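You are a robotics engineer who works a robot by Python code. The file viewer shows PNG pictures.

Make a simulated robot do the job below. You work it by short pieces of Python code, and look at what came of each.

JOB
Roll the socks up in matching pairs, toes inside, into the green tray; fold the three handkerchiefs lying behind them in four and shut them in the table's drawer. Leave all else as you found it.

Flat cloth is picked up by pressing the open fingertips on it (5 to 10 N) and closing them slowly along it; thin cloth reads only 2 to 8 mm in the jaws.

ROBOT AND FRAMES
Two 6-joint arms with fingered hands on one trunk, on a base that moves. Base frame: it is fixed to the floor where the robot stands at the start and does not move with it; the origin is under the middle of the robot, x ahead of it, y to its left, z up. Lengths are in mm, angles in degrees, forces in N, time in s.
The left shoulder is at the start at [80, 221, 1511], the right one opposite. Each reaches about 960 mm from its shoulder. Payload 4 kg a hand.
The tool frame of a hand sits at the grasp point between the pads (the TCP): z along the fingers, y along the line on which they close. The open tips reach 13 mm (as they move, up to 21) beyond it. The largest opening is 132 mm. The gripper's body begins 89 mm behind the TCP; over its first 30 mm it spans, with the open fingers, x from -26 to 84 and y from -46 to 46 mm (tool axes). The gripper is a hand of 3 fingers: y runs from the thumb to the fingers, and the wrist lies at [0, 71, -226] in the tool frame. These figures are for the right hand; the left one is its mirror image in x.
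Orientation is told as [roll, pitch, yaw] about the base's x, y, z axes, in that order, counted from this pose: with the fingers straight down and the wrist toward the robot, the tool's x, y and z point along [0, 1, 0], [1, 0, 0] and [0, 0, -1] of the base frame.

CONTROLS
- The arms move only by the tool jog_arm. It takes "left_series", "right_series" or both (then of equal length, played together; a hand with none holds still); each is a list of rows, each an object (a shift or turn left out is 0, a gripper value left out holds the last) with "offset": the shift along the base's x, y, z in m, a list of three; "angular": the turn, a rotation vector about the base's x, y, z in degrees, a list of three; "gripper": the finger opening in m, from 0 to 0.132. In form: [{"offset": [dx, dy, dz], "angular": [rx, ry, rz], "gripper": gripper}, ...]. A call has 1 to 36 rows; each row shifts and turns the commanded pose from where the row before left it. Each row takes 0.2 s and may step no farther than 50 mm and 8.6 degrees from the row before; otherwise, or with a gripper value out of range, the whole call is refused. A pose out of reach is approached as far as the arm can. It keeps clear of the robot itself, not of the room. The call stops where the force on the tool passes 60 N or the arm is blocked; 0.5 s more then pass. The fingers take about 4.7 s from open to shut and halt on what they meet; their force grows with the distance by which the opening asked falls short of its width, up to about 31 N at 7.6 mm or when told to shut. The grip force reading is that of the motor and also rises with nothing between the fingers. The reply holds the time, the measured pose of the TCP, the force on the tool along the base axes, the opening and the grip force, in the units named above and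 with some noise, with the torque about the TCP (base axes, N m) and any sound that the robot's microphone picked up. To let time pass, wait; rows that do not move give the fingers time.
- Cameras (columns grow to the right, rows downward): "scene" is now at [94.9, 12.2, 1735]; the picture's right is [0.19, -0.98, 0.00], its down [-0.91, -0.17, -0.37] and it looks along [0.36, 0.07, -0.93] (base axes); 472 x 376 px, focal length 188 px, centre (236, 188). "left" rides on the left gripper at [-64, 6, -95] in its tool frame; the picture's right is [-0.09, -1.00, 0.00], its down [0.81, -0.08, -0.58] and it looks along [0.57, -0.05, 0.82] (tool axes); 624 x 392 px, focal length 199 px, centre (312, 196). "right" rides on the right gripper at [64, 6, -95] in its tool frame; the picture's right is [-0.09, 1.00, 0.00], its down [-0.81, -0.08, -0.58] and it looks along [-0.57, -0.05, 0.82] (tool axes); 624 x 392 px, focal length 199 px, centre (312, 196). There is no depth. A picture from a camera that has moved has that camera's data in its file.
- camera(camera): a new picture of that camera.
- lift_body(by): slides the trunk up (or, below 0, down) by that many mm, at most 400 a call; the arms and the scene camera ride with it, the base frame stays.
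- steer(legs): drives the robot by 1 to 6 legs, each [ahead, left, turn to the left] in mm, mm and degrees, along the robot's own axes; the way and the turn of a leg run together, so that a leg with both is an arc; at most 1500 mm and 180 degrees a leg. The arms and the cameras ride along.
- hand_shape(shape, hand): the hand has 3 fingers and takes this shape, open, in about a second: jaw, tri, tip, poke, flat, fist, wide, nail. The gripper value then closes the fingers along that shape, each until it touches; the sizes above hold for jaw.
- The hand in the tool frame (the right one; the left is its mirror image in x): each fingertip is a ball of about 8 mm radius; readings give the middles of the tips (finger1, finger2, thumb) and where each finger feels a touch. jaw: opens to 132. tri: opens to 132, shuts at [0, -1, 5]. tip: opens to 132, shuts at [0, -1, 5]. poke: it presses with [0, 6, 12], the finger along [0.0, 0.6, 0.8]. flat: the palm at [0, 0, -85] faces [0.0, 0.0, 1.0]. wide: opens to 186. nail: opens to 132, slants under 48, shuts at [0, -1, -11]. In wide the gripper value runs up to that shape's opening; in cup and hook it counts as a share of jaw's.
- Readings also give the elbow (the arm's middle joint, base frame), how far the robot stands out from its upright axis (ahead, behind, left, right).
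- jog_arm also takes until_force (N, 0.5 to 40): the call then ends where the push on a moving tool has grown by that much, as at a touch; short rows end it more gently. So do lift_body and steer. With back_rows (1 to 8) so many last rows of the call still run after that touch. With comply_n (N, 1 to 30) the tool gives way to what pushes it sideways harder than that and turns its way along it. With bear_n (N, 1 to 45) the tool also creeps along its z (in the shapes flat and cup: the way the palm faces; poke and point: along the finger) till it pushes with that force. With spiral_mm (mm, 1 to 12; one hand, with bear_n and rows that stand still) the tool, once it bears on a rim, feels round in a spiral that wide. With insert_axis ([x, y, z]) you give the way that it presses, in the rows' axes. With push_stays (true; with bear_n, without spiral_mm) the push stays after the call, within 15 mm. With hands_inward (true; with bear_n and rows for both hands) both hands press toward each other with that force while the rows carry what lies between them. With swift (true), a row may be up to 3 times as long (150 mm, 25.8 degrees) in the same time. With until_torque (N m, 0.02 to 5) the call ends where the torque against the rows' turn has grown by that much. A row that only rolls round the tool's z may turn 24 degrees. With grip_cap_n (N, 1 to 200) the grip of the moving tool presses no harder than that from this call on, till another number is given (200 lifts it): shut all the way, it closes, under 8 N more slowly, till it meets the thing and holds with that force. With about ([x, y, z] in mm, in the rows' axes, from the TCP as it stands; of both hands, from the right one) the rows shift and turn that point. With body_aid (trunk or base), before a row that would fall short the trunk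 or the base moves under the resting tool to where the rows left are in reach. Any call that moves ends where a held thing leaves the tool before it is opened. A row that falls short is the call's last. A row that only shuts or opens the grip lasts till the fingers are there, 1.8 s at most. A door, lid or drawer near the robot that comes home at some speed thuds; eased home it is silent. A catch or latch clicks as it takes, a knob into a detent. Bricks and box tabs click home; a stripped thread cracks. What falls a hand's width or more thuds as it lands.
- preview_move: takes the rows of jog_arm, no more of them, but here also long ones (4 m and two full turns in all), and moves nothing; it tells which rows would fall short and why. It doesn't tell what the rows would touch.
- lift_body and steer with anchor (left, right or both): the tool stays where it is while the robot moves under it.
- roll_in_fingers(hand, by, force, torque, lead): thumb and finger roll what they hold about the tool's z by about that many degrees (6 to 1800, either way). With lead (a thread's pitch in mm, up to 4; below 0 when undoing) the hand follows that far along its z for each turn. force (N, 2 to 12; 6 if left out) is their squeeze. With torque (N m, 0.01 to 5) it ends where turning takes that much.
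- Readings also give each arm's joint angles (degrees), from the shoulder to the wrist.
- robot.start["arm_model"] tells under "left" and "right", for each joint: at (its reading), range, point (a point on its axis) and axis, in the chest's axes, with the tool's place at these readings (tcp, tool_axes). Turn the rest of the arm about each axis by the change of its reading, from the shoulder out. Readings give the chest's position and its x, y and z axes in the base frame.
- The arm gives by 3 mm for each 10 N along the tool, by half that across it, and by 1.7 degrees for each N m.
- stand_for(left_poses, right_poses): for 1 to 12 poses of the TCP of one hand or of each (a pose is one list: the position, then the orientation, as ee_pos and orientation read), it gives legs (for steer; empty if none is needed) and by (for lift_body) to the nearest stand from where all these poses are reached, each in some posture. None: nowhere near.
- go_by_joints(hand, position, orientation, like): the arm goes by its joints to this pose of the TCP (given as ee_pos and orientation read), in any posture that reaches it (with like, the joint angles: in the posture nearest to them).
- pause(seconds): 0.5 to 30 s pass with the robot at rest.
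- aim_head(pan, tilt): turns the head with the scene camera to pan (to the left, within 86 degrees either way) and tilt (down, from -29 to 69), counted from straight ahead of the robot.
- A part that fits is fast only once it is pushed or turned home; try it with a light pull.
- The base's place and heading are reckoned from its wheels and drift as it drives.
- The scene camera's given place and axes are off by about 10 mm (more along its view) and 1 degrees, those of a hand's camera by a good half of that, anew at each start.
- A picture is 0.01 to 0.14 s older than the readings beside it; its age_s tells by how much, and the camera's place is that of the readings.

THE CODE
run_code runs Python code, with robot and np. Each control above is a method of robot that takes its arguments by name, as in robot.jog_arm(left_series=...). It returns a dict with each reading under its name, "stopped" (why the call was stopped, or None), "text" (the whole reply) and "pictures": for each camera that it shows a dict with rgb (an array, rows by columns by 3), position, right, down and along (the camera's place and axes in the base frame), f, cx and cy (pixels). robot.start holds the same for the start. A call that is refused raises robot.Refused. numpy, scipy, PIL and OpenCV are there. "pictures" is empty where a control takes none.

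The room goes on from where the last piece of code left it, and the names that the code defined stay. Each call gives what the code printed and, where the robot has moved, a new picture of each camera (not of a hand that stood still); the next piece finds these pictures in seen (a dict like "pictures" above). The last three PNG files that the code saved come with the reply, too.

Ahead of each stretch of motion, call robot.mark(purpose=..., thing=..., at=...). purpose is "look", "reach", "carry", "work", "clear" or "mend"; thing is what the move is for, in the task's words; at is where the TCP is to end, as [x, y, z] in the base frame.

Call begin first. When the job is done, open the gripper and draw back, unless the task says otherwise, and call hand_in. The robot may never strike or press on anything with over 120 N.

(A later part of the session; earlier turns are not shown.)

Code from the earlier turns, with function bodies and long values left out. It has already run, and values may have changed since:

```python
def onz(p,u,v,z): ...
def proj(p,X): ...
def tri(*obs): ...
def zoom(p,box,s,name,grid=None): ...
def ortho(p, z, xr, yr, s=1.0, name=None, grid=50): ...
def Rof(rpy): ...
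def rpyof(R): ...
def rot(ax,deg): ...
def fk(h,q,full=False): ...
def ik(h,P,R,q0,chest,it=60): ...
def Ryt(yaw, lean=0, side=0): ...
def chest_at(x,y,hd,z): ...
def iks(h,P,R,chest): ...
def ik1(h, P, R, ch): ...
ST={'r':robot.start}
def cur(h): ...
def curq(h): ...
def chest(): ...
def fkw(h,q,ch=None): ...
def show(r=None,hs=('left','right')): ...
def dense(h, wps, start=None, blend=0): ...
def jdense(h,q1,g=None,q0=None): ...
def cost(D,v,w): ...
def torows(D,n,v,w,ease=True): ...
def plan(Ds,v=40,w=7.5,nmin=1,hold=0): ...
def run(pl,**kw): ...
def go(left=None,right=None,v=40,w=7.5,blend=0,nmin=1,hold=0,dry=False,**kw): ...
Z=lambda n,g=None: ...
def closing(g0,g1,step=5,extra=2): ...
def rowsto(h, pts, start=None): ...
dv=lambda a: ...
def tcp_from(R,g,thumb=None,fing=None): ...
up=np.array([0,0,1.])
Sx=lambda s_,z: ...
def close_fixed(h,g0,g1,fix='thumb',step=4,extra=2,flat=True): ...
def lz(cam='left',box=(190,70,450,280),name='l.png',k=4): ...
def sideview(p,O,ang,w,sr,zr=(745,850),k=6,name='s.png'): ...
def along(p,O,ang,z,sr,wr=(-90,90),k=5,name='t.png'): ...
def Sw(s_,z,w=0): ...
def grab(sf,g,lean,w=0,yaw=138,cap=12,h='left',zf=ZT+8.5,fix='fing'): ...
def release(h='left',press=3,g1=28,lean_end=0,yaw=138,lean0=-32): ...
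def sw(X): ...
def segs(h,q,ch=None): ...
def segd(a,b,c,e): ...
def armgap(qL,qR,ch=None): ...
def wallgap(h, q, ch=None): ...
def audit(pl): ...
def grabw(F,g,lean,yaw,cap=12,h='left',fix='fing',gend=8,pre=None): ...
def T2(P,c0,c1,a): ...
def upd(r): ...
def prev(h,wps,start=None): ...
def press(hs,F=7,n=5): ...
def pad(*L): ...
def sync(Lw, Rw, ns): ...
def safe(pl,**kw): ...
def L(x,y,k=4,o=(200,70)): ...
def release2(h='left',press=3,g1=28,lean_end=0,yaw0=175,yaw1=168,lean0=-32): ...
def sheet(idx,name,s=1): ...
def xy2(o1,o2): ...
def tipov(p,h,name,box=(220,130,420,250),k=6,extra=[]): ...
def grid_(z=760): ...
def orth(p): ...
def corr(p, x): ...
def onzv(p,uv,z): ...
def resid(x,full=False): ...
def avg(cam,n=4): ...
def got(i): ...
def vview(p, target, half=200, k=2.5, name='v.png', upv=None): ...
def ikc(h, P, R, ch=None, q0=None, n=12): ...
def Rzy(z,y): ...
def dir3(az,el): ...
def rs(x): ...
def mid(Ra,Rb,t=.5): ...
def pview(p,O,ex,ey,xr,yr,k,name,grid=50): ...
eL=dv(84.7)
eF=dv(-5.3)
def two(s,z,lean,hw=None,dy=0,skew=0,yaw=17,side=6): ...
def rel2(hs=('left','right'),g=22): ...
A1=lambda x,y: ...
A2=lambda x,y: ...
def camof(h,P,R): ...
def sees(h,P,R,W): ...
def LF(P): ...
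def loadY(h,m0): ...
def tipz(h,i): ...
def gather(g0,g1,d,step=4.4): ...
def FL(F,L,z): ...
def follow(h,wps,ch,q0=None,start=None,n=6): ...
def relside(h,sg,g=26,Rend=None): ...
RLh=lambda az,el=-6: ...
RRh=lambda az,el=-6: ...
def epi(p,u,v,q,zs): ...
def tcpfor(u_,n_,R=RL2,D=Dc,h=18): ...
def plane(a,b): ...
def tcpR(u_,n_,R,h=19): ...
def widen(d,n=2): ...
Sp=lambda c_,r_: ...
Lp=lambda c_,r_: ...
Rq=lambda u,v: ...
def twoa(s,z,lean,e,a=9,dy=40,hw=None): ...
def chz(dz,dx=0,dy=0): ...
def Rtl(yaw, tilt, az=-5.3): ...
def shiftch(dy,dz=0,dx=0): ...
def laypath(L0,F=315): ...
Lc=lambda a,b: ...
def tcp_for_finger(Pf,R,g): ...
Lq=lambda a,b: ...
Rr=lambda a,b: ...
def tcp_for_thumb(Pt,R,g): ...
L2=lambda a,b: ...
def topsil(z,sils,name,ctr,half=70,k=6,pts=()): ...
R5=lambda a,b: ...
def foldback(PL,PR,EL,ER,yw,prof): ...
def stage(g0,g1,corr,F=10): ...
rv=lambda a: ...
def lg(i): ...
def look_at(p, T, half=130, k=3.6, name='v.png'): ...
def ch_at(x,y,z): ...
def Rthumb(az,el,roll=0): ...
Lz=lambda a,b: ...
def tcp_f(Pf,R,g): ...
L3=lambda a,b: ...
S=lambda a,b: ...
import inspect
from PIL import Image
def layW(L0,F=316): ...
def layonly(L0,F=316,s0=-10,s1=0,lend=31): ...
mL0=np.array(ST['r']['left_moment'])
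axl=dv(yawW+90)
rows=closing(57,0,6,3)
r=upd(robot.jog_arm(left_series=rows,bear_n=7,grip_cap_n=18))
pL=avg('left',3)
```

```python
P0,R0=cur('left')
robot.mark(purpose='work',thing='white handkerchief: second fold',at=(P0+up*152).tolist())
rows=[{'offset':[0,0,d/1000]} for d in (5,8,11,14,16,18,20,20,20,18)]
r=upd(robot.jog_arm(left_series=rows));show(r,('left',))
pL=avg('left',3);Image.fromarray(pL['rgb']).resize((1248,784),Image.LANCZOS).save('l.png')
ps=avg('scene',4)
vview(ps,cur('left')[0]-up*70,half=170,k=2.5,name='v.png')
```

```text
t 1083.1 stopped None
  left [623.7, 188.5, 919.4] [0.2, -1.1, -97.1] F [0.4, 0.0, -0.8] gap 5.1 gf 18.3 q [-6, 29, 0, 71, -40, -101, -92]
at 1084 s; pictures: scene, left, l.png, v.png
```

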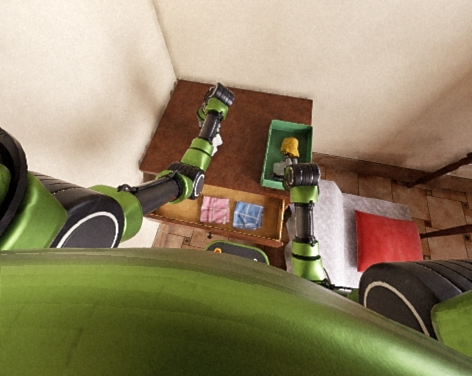

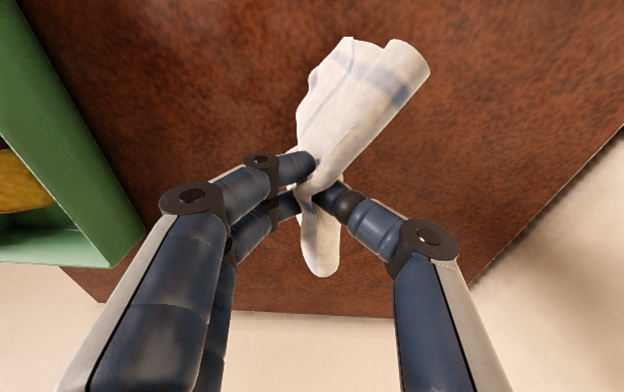

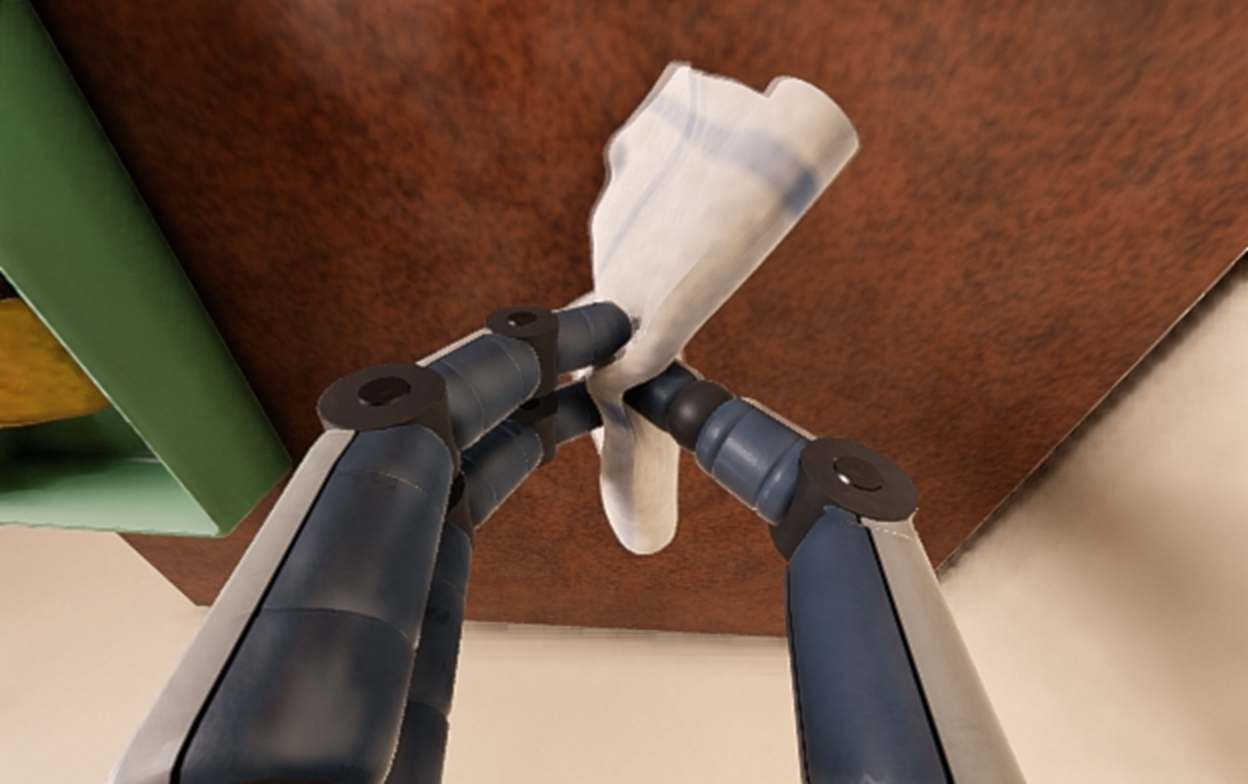

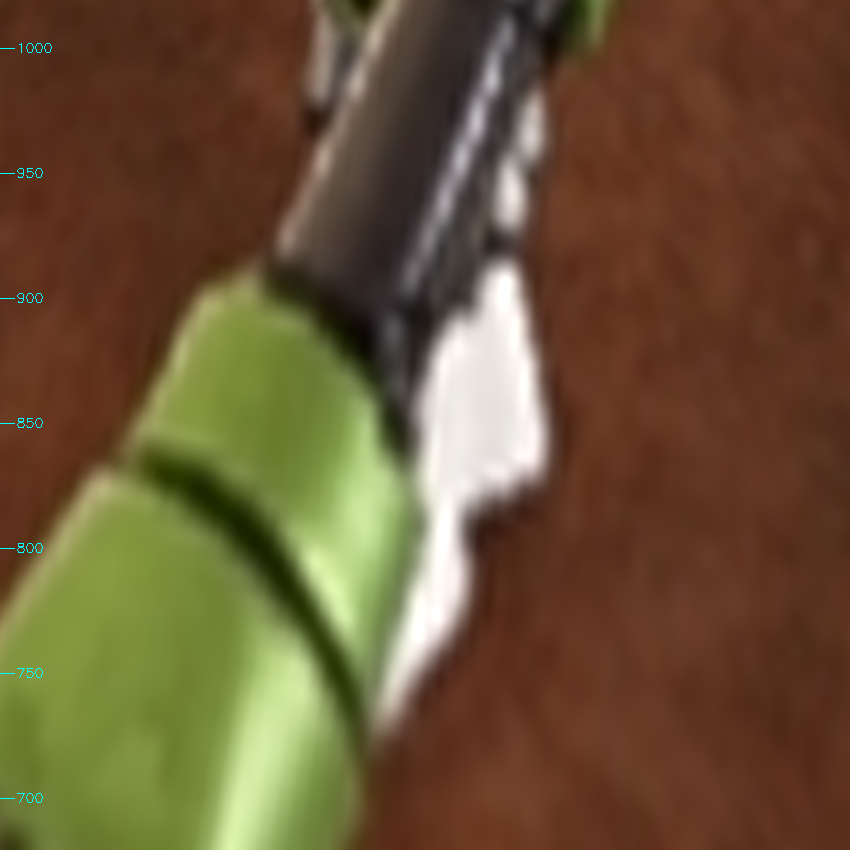

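```python
Y=-95.3
Wc=[(FL(480,380,925),Ryt(Y,0,-4)),(FL(335,470,895),Ryt(Y,0,-3))]
print(LF(cur('left')[0]),follow('left',Wc,chest()))
robot.mark(purpose='carry',thing='white handkerchief into the drawer',at=FL(322,332,654).tolist())
pl=sync(Wc,None,[8,7])
r=safe(pl);show(r,('left',))
pL=avg('left',4);Image.fromarray(pL['rgb']).resize((1248,784),Image.LANCZOS).save('l.png')
ortho(pL,621,(200,560),(150,600),2,'o.png')
ps=avg('scene',4)
vview(ps,cur('left')[0]-up*90,half=220,k=2,name='v.png')
```

```text
[603.6 245.3] [([10, 8, 0, 102, -39, -97, -107], True, 14), ([30, -9, 0, 115, -33, -83, -121], True, 20)]
rows 17 min arm gap 216 (row 0), wall gap 115, min z L 895 R 966
t 1088.3 stopped None
  left [377.7, 436.7, 895.3] [2.7, 0.1, -95.6] F [1.0, -0.3, -0.6] gap 5.1 gf 18.4 q [30, -9, 0, 116, -33, -84, -121]
at 1089 s; pictures: scene, left, l.png, o.png, v.png
```

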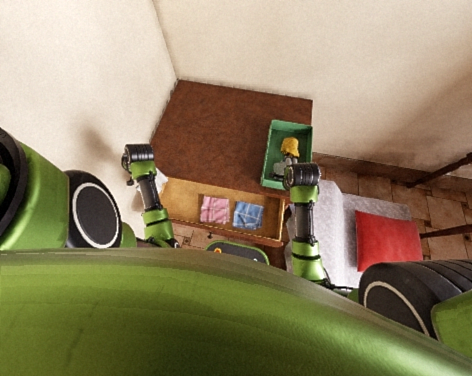

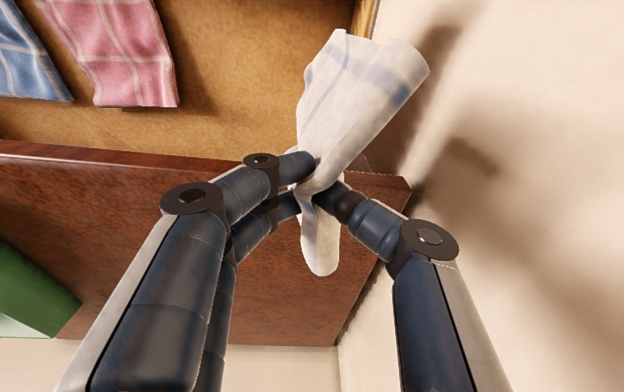

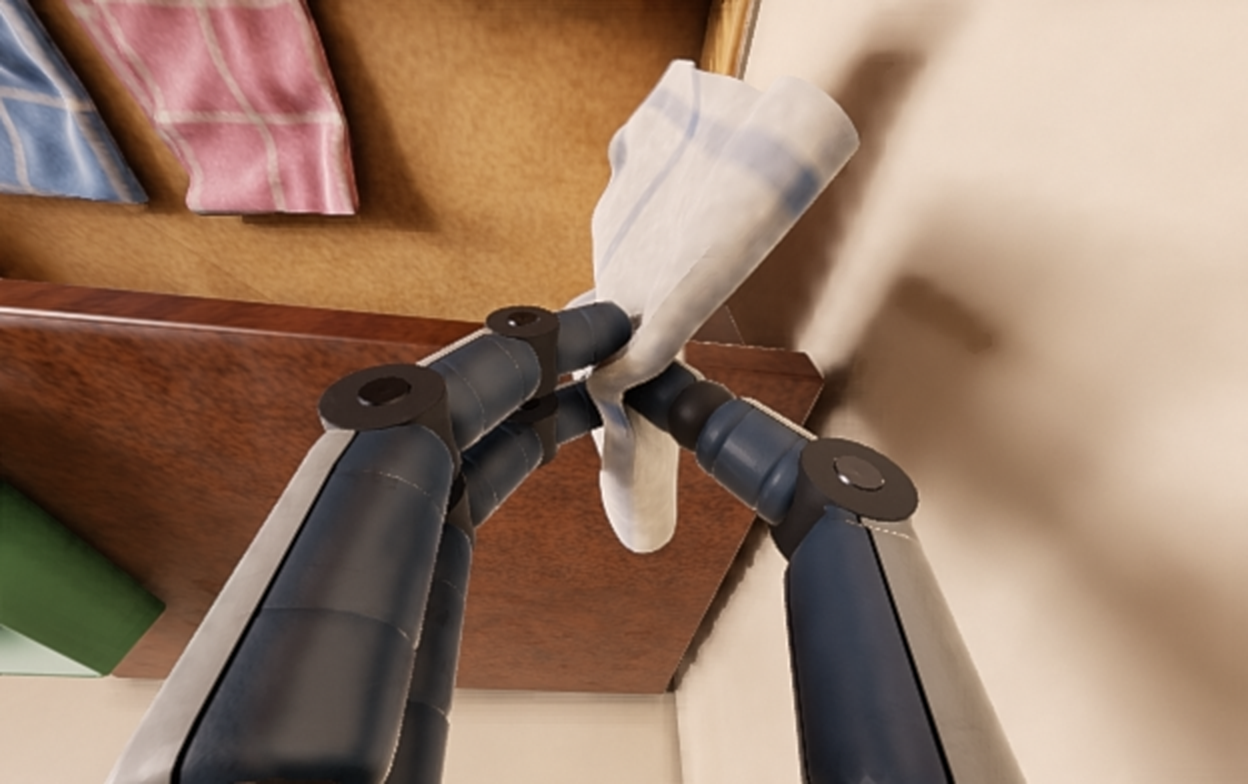

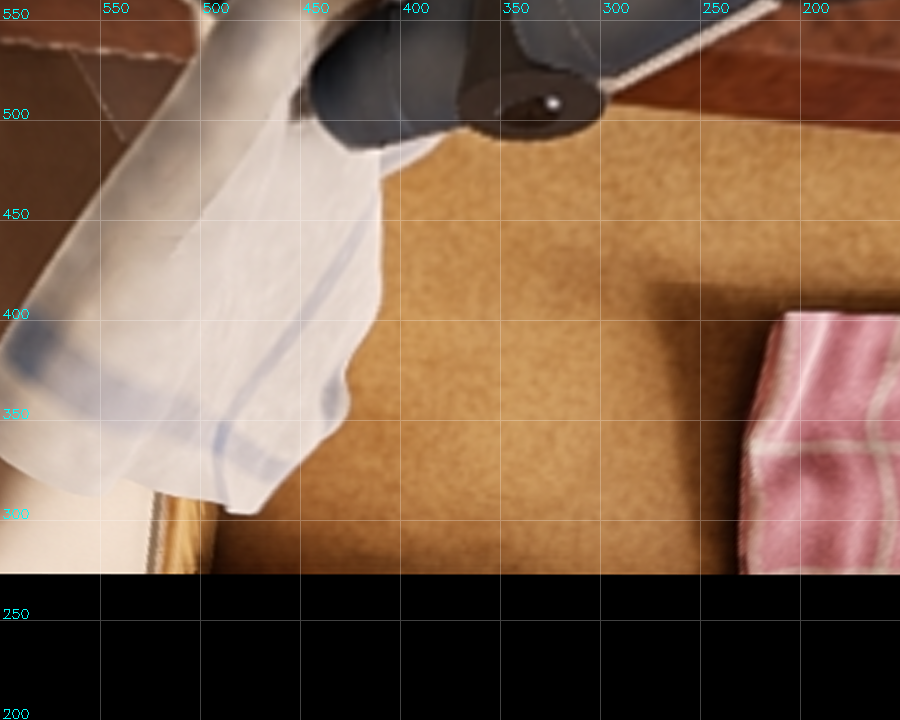

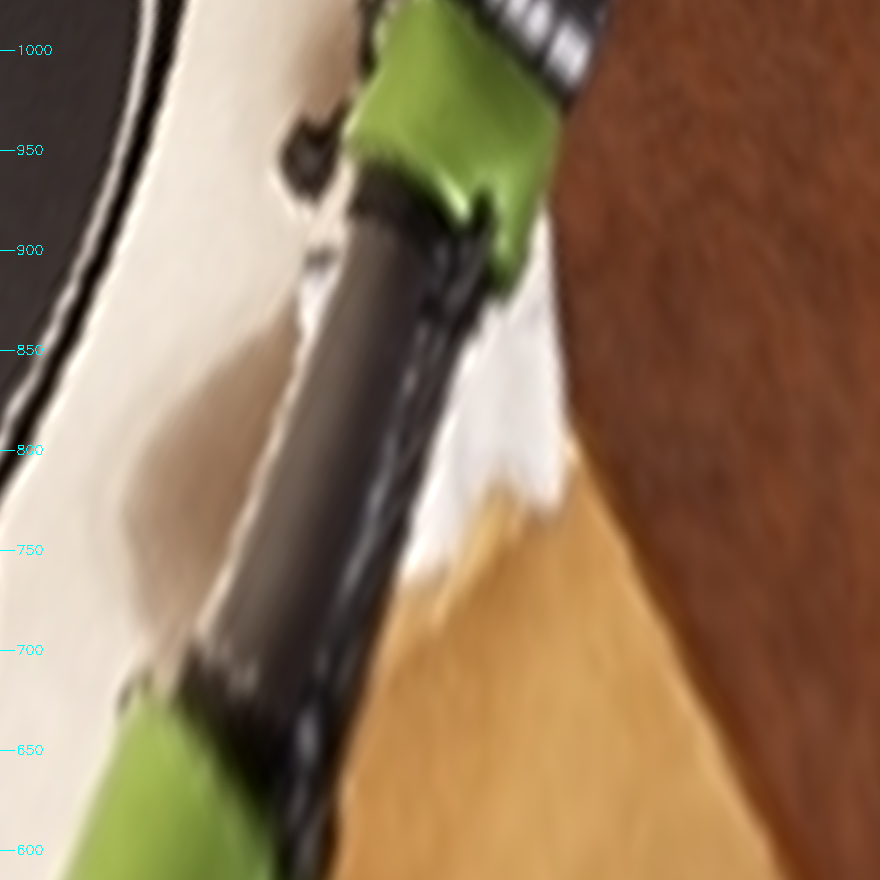

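```python
print('cam',LF(pL['position']),pL['position'][2],'tcp',LF(cur('left')[0]))
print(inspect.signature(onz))
for nm,uv in [('ridge near',(428,70)),('ridge near2',(392,39)),('corner',(341,31)),('bulge',(304,78)),('edge',(297,110)),('far ridge',(320,275)),('far low',(284,152))]:
    print(nm,[(z,LF(onz(pL,*uv,z)).round().tolist()) for z in (915,890,860,820,780,760)])
for nm,uv,z in [('wall floor',(352,20),620),('wall top in',(362,10),703),('wall top out',(377,10),703),('pink corner',(178,106),645),('pink edge',(153,2),635),('table edge',(200,170),760),('table edge',(380,180),760)]:
    print(nm,LF(onz(pL,*uv,z)))
ps=avg('scene',6)
vview(ps,cur('left')[0]-up*70,half=130,k=3.5,name='v.png')
```

```text
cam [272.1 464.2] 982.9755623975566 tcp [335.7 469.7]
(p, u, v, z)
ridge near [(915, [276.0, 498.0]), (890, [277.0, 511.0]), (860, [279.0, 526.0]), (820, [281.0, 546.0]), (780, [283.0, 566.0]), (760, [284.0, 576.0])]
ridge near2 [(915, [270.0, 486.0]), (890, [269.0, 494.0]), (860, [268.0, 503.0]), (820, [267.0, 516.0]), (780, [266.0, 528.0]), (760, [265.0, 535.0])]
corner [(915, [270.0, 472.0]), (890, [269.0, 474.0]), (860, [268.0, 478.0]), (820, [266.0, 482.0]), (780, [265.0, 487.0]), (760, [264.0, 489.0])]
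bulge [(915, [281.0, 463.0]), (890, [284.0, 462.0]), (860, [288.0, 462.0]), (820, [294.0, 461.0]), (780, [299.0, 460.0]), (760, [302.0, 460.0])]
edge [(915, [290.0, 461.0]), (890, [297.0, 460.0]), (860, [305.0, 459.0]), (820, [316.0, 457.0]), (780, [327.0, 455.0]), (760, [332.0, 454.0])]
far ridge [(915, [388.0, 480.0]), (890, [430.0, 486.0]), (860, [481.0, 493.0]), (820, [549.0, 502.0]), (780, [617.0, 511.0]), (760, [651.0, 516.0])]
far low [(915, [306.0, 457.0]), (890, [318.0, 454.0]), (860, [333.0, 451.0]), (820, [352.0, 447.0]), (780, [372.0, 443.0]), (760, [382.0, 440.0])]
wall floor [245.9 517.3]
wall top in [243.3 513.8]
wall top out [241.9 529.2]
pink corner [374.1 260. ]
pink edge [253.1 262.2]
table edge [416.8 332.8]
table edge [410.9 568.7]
at 1089 s; pictures: v.png
```

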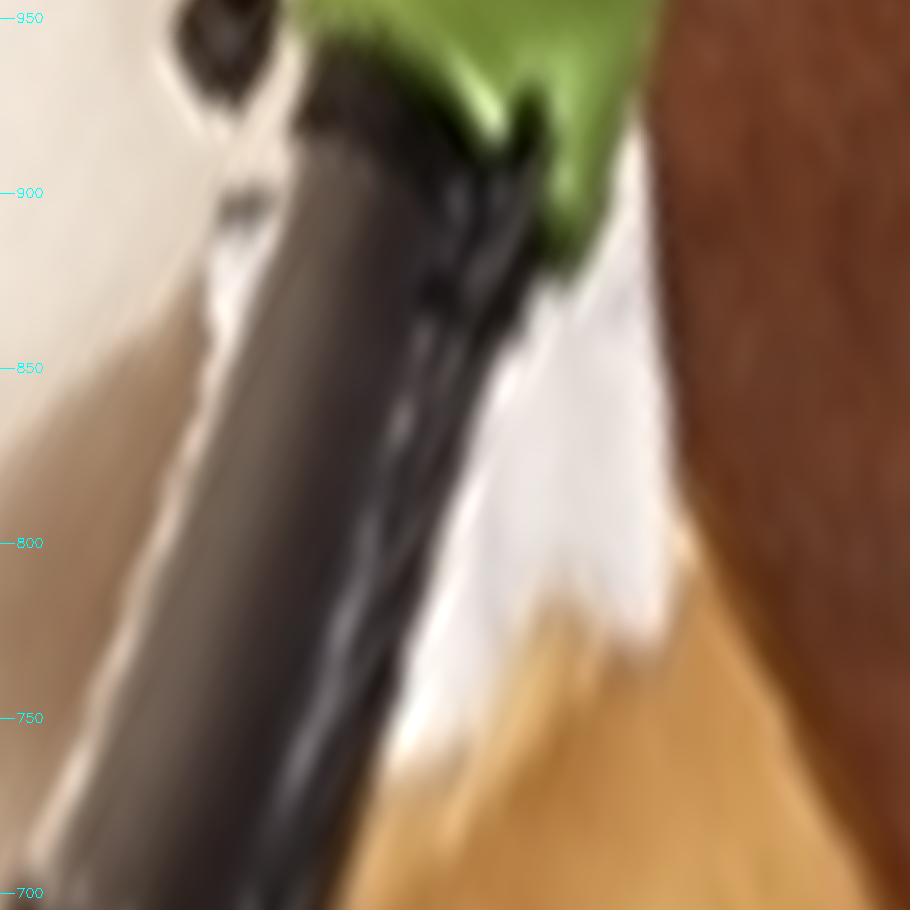

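```python
F=324
W=[(FL(F,465,818),Ryt(Y,0,-1)),(FL(F,484,784),Ryt(Y,0,0))]
for L_,z,le in [(482,765,3),(459,745,8),(420,729,14),(385,705,20),(352,682,26),(329,663,31),(317,651,34)]:
    W.append((FL(F,L_,z),Ryt(Y,le,0)))
print(follow('left',W,chest()))
pl=sync(W,None,[4,2,1,2,2,2,2,2,2])
r=safe(pl);show(r,('left',))
pL=avg('left',4);Image.fromarray(pL['rgb']).resize((1248,784),Image.LANCZOS).save('l.png')
ortho(pL,628,(230,480),(200,520),3,'o.png')
ps=avg('scene',4)
ortho(ps,630,(150,520),(-200,600),1.2,'v.png')
```

```text
[([29, -10, 0, 104, -36, -74, -114], True, 33), ([32, -8, 0, 96, -36, -69, -113], True, 41), ([30, -8, 0, 92, -41, -66, -108], True, 46), ([23, -10, 0, 89, -49, -67, -96], True, 48), ([11, -11, 0, 85, -57, -73, -83], True, 42), ([0, -9, 0, 76, -62, -80, -70], True, 35), ([-10, -4, 0, 64, -64, -87, -58], True, 28), ([-17, 2, 0, 49, -64, -92, -48], True, 23), ([-21, 9, 0, 35, -63, -93, -40], True, 22)]
rows 21 min arm gap 219 (row 20), wall gap 104, min z L 651 R 966
t 1094.2 stopped None
  left [351.9, 286.3, 651.2] [0.2, 33.9, -95.2] F [-1.6, 0.8, -0.1] gap 4.8 gf 18.0 q [-21, 8, 0, 37, -63, -93, -40]
at 1094 s; pictures: scene, left, l.png, o.png, v.png
```

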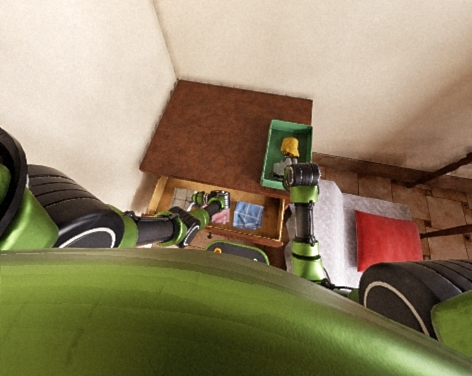

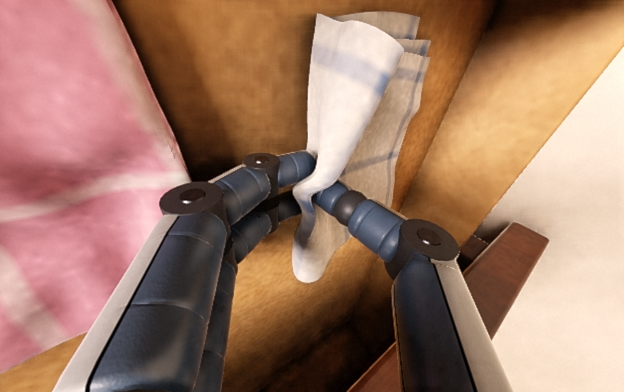

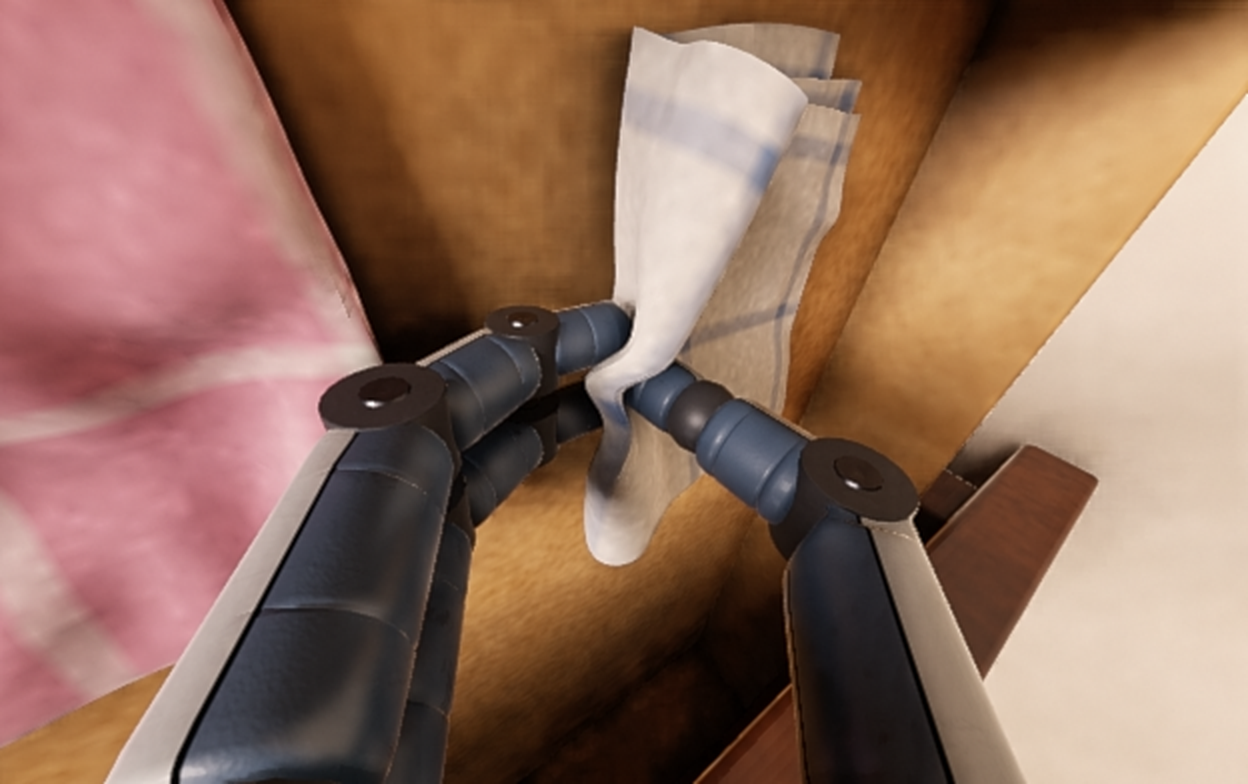

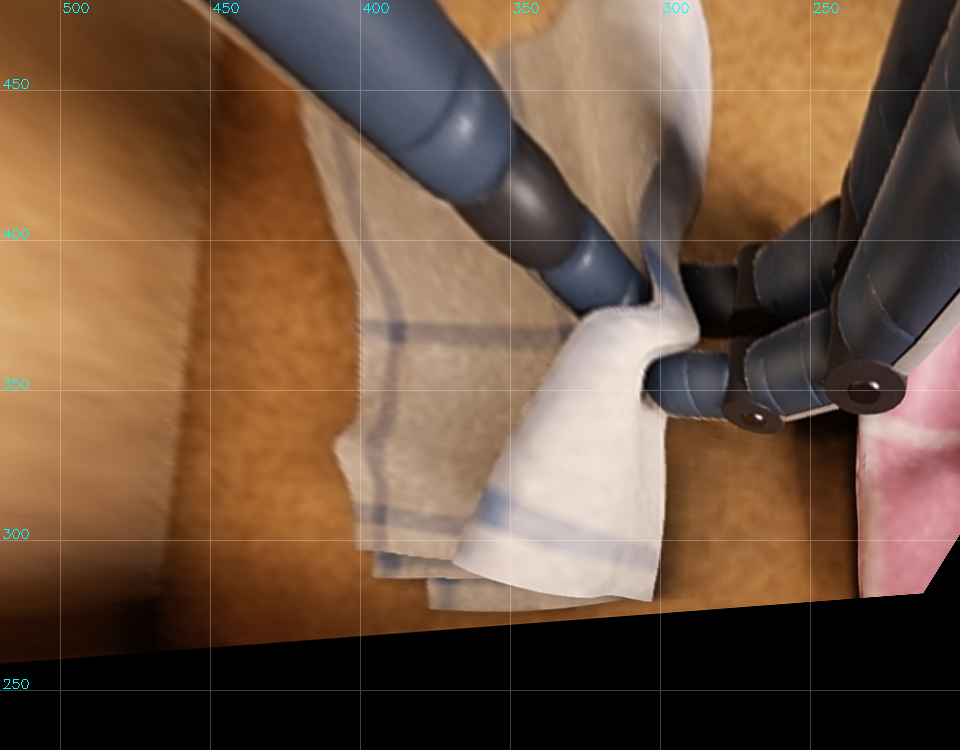

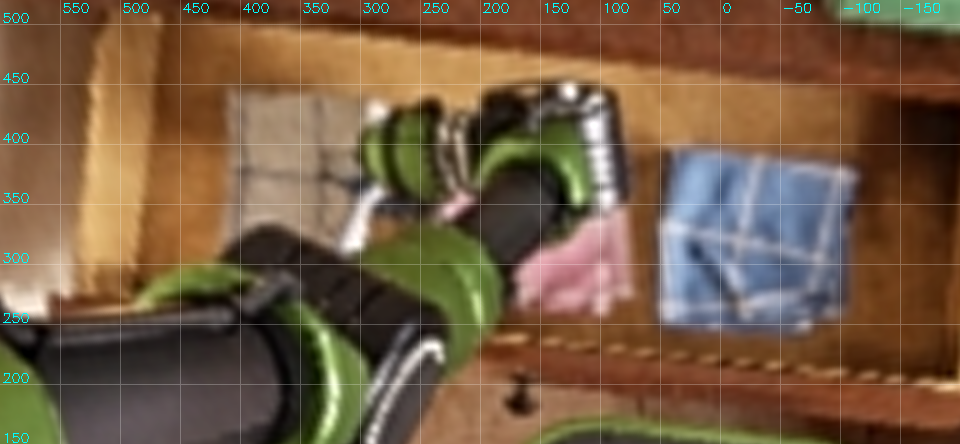

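```python
P0,R0=cur('left')
dl=[0,3,8,12,13,10,4,0,-4];du=[0,2,2,4,9,18,24,26,22];gs=[16,21,26]+[None]*6;an=[0]*6+[-4,-5,-5]
rows=[]
for a,b,g,c in zip(dl,du,gs,an):
    row={'offset':((-eL*a+up*b)/1000).tolist(),'angular':(eF*c).tolist()}
    if g: row['gripper']=g/1000
    rows.append(row)
robot.mark(purpose='clear',thing='white handkerchief',at=(P0-eL*46+up*107).tolist())
r=safe({'left_series':rows});show(r,('left',))
pL=avg('left',4);Image.fromarray(pL['rgb']).resize((1248,784),Image.LANCZOS).save('l.png')
ortho(pL,630,(230,480),(60,480),2.6,'o.png')
ps=avg('scene',4)
ortho(ps,630,(150,520),(-200,600),1.2,'v.png')
```

```text
rows 9 min arm gap 145 (row 7), wall gap 288, min z L 651 R 966
t 1097.4 stopped None
  left [347.7, 240.7, 757.8] [0.4, 19.9, -95.0] F [-0.7, -0.1, -0.9] gap 25.3 gf 0.1 q [-22, -9, 0, 86, -55, -102, -66]
at 1097 s; pictures: scene, left, l.png, o.png, v.png
```

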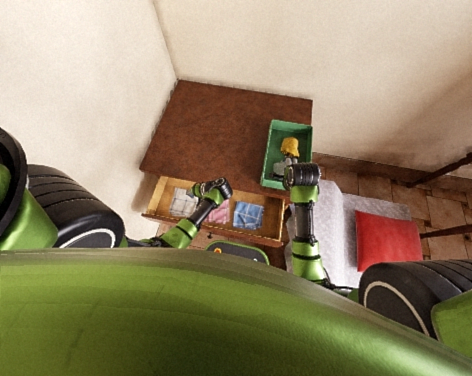

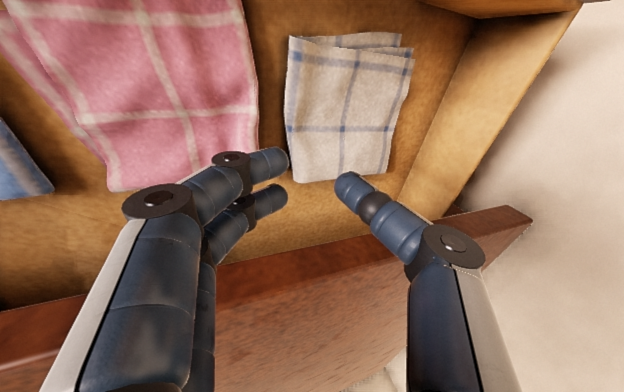

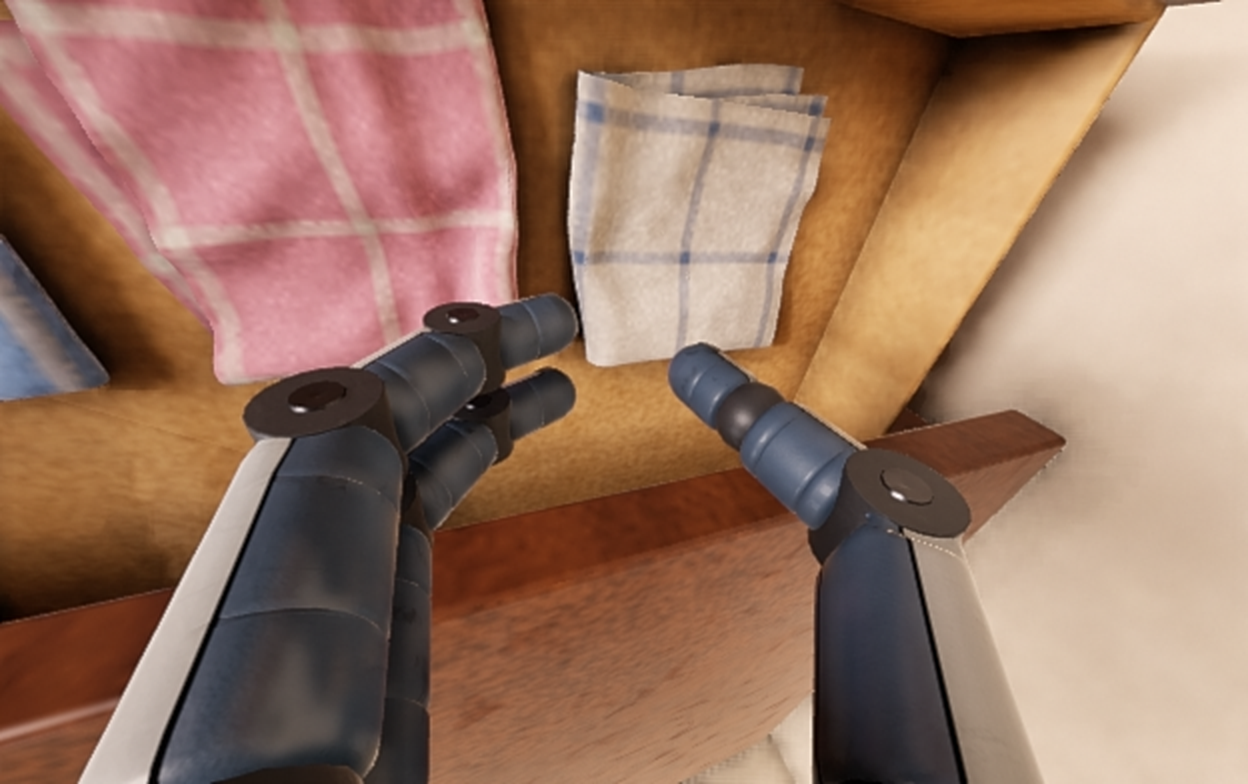

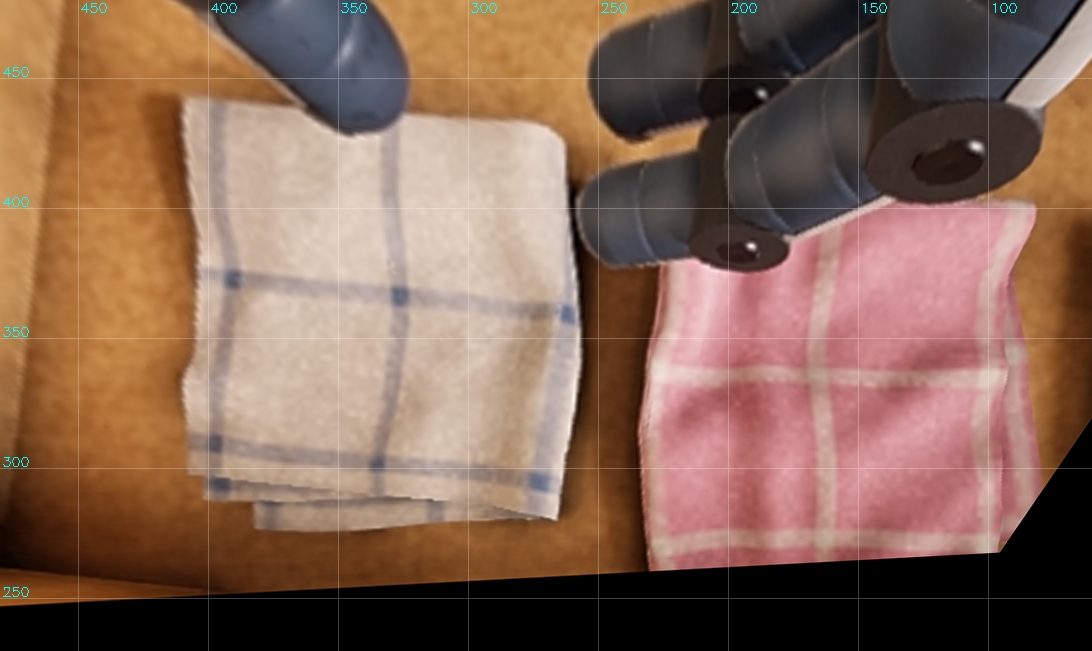

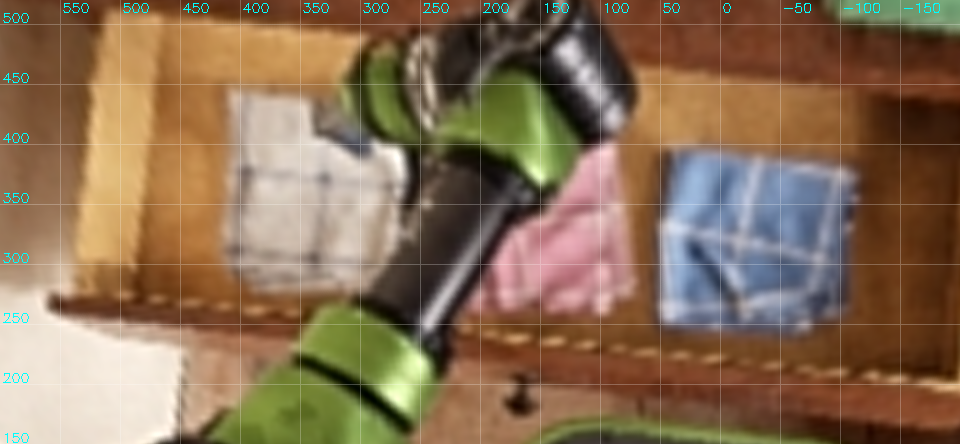

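```python
ps=avg('scene',12)
ortho(ps,630,(200,450),(-160,260),2.6,'v.png',grid=0)
pR=avg('right',4);Image.fromarray(pR['rgb']).resize((1248,784),Image.LANCZOS).save('r.png')
print(ST['r']['robot x, y, heading'],chest()[0])
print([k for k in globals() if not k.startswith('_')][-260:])
```

```text
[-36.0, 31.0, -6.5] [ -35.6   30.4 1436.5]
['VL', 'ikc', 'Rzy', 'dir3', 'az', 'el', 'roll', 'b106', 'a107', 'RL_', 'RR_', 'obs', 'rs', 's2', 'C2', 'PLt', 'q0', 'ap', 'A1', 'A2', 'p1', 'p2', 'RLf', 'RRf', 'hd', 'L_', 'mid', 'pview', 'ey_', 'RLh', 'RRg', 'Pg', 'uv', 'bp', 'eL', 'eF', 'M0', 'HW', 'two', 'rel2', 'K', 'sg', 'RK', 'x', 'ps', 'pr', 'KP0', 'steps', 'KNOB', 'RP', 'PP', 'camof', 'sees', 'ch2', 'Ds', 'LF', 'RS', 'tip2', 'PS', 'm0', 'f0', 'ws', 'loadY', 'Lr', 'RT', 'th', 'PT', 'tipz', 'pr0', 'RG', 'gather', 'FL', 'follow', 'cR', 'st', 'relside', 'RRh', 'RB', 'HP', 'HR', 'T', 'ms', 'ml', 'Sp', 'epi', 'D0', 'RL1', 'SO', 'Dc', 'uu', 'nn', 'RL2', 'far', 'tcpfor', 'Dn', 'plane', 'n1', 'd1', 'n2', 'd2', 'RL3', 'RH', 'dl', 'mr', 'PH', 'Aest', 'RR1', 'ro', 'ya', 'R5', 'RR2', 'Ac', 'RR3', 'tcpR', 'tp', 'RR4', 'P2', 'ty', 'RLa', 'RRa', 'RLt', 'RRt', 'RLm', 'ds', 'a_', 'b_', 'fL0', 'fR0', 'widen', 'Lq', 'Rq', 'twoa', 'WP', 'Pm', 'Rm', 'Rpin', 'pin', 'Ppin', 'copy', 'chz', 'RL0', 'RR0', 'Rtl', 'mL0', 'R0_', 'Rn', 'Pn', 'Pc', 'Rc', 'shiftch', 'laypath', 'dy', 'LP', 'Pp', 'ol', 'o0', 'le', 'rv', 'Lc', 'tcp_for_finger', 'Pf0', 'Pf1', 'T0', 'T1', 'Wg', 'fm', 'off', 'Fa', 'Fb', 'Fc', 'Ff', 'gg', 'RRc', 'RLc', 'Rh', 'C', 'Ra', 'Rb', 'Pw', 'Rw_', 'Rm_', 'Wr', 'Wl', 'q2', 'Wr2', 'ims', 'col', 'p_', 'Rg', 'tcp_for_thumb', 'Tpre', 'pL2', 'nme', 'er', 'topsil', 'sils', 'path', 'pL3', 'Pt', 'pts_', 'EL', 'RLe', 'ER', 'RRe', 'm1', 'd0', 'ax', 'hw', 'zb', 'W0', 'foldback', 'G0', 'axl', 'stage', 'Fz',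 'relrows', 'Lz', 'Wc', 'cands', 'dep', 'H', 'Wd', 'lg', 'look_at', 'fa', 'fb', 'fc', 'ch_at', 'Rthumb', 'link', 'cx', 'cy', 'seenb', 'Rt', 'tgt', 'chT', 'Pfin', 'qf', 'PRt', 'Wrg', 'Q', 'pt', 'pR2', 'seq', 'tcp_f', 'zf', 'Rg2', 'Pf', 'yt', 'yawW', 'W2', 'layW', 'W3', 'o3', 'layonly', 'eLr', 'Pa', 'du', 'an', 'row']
at 1097 s; pictures: v.png, r.png
```

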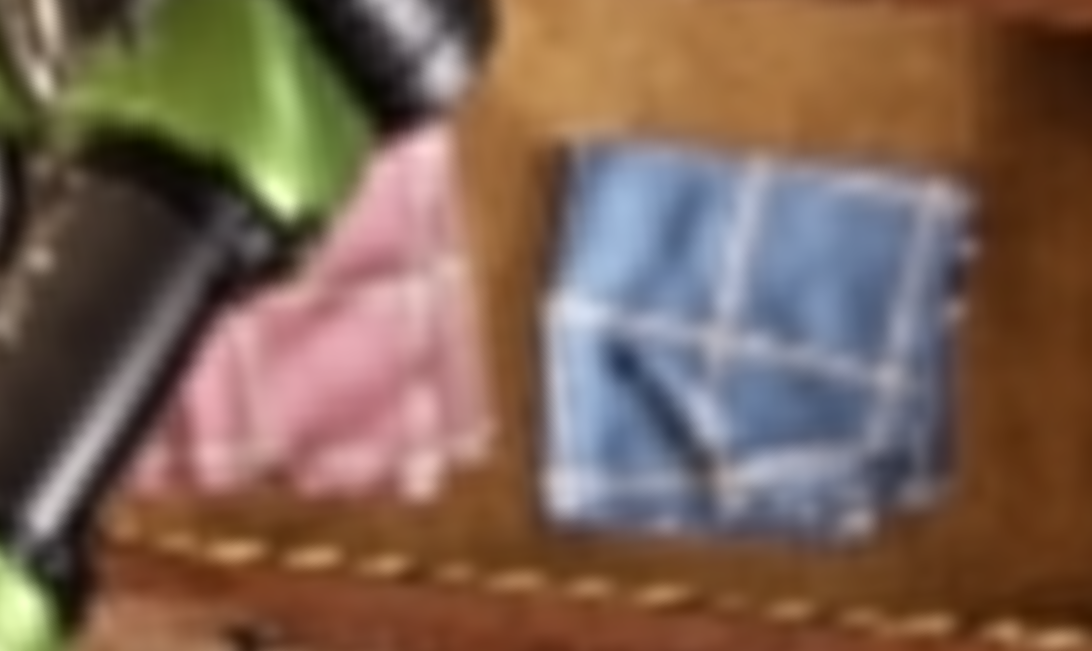

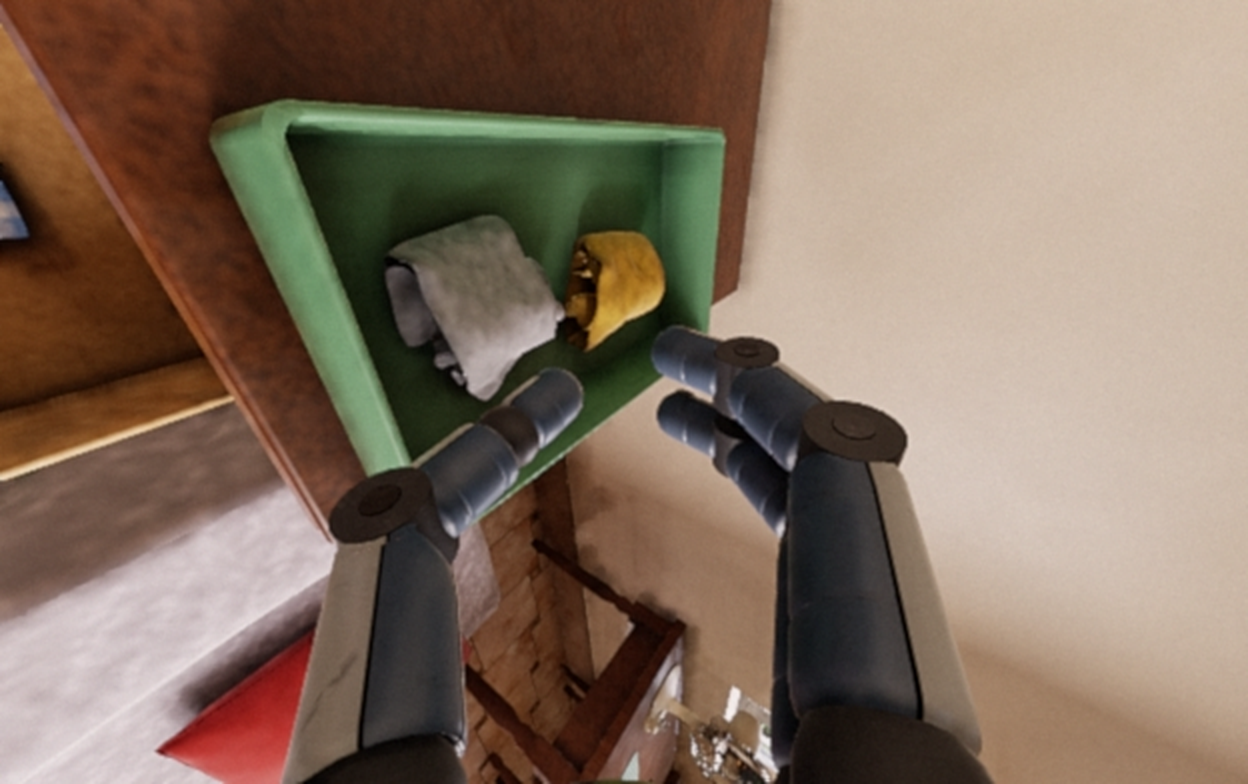

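```python
KH=np.array([176,164,662.]);print(LF(KH),LF(np.array([-36,31,0])))
KS=KH+eF*255
for yaw,sg in((-95.3,-1),(84.7,1)):
  for t0 in (14,24):
    for dz in (0,-60,-120):
      for dx in (0,-40):
        c=shiftch(0,dz,dx)
        R0k=Ryt(yaw,0,sg*t0);R1k=Ryt(yaw,0,sg*40)
        W=[(KH+eF*4-R0k[:,2]*80,R0k),(KH+eF*4,R0k),(KH+eF*130,Ryt(yaw,0,sg*(t0+40)/2)),(KS+eF*4,R1k)]
        q0=np.array([-22,-30,0,90,-30,-80,-70.]) if sg<0 else np.array([0,-30,0,90,0,-80,80.])
        q,ok,m=ik('left',*W[0],q0,c,200)
        o=follow('left',W,c,q0=q,start=W[0],n=4)
        print(yaw,t0,dz,dx,[a[2] if a[1] else -1 for a in o],o[1][0],o[-1][0])
R0k=Ryt(-95.3,0,-20)
print(prev('left',[(FL(230,200,800),Ryt(-95.3,0,-10)),(KH+eF*4-R0k[:,2]*80,R0k),(KH+eF*4,R0k),(KS+eF*4,Ryt(-95.3,0,-38))]))
```

```text
[160.1 179.6] [-38.7  27.5]
-95.3 14 0 0 [8, 11, 24, 39] [-63, -26, 0, 86, -26, -94, -14] [-30, -5, 0, 60, -62, -66, -11]
-95.3 14 0 -40 [13, 16, 29, 42] [-51, -23, 0, 84, -33, -90, -24] [-26, 1, 0, 54, -64, -63, -12]
-95.3 14 -60 0 [0, 3, 16, 32] [-63, -30, 0, 100, -27, -102, -19] [-29, -11, 0, 78, -58, -72, -22]
-95.3 14 -60 -40 [5, 8, 21, 36] [-51, -27, 0, 99, -33, -98, -29] [-26, -6, 0, 73, -59, -69, -25]
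-95.3 14 -120 0 [-1, -1, 9, 26] [-63, -34, 0, 113, -28, -110, -23] [-29, -15, 0, 92, -55, -77, -31]
-95.3 14 -120 -40 [-1, 0, 13, 29] [-51, -31, 0, 111, -34, -105, -35] [-26, -9, 0, 88, -56, -75, -34]
-95.3 24 0 0 [4, 8, 23, 39] [-77, -26, 0, 84, -26, -96, 3] [-30, -5, 0, 60, -62, -66, -11]
-95.3 24 0 -40 [10, 14, 29, 43] [-62, -24, 0, 83, -34, -90, -8] [-26, 1, 0, 54, -64, -63, -12]
-95.3 24 -60 0 [-1, -1, 15, 33] [-77, -31, 0, 98, -27, -104, -1] [-29, -11, 0, 78, -58, -72, -22]
-95.3 24 -60 -40 [2, 6, 21, 37] [-62, -29, 0, 97, -35, -98, -13] [-26, -6, 0, 73, -59, -69, -25]
-95.3 24 -120 0 [-1, -1, 8, 27] [-77, -35, 0, 111, -28, -112, -5] [-29, -15, 0, 92, -55, -77, -31]
-95.3 24 -120 -40 [-1, -1, 14, 31] [-62, -33, 0, 110, -36, -106, -19] [-26, -9, 0, 88, -56, -75, -34]
84.7 14 0 0 [20, 23, 33, 45] [5, -36, 0, 90, 51, -57, 50] [2, -10, 0, 65, 72, -43, 23]
84.7 14 0 -40 [26, 28, 37, 50] [4, -31, 0, 89, 50, -58, 54] [2, -4, 0, 60, 72, -43, 23]
84.7 14 -60 0 [16, 18, 27, 39] [5, -42, 0, 104, 48, -62, 58] [2, -16, 0, 83, 62, -48, 37]
84.7 14 -60 -40 [22, 24, 32, 45] [4, -36, 0, 103, 46, -64, 62] [2, -10, 0, 78, 61, -48, 38]
84.7 14 -120 0 [12, 14, 23, 35] [5, -46, 0, 117, 45, -68, 64] [2, -20, 0, 97, 55, -53, 48]
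84.7 14 -120 -40 [16, 20, 29, 41] [4, -40, 0, 115, 44, -70, 68] [2, -14, 0, 92, 54, -54, 50]
84.7 24 0 0 [16, -1, 30, 44] [10, -39, 0, 88, 60, -52, 32] [2, -10, 0, 65, 72, -43, 23]
84.7 24 0 -40 [21, 23, 35, 49] [5, -34, 0, 87, 59, -50, 38] [2, -4, 0, 60, 72, -43, 23]
84.7 24 -60 0 [10, -1, 24, 38] [10, -45, 0, 102, 55, -57, 40] [2, -16, 0, 83, 62, -48, 37]
84.7 24 -60 -40 [16, 18, 29, 44] [5, -40, 0, 101, 54, -55, 47] [2, -10, 0, 78, 61, -48, 38]
84.7 24 -120 0 [5, -1, 19, 34] [10, -50, 0, 115, 51, -61, 47] [2, -20, 0, 97, 55, -53, 48]
84.7 24 -120 -40 [11, 14, 25, 40] [5, -45, 0, 114, 50, -60, 55] [2, -14, 0, 92, 54, -54, 50]
every row is in reach
at 1097 s; pictures: scene
```

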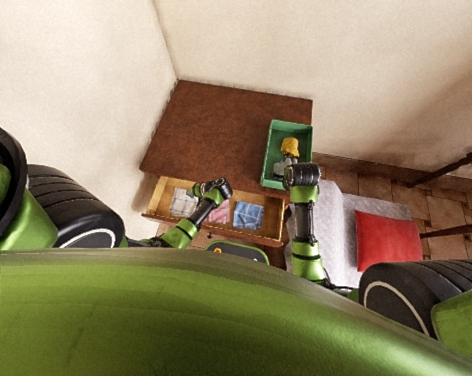

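```python
Wk=[(FL(262,200,775),Ryt(-95.3,2,-7),36)]
print(follow('left',[w[:2] for w in Wk],chest()))
robot.mark(purpose='reach',thing='drawer knob',at=(KH+eF*4).tolist())
pL0=pL
r=safe(sync(Wk,None,[5]));show(r,('left',))
pL=avg('left',5);Image.fromarray(pL['rgb']).resize((1248,784),Image.LANCZOS).save('l.png')
ortho(pL,630,(200,480),(-140,440),2.1,'o.png')
```

```text
[([-32, -22, 0, 105, -38, -101, -56], True, 13)]
rows 7 min arm gap 143 (row 0), wall gap 276, min z L 759 R 965
t 1099.2 stopped None
  left [279.1, 175.1, 775.4] [6.8, 2.2, -95.3] F [1.2, 0.6, -0.1] gap 35.0 gf 0.1 q [-32, -22, 0, 106, -39, -102, -56]
at 1099 s; pictures: scene, left, l.png, o.png
```

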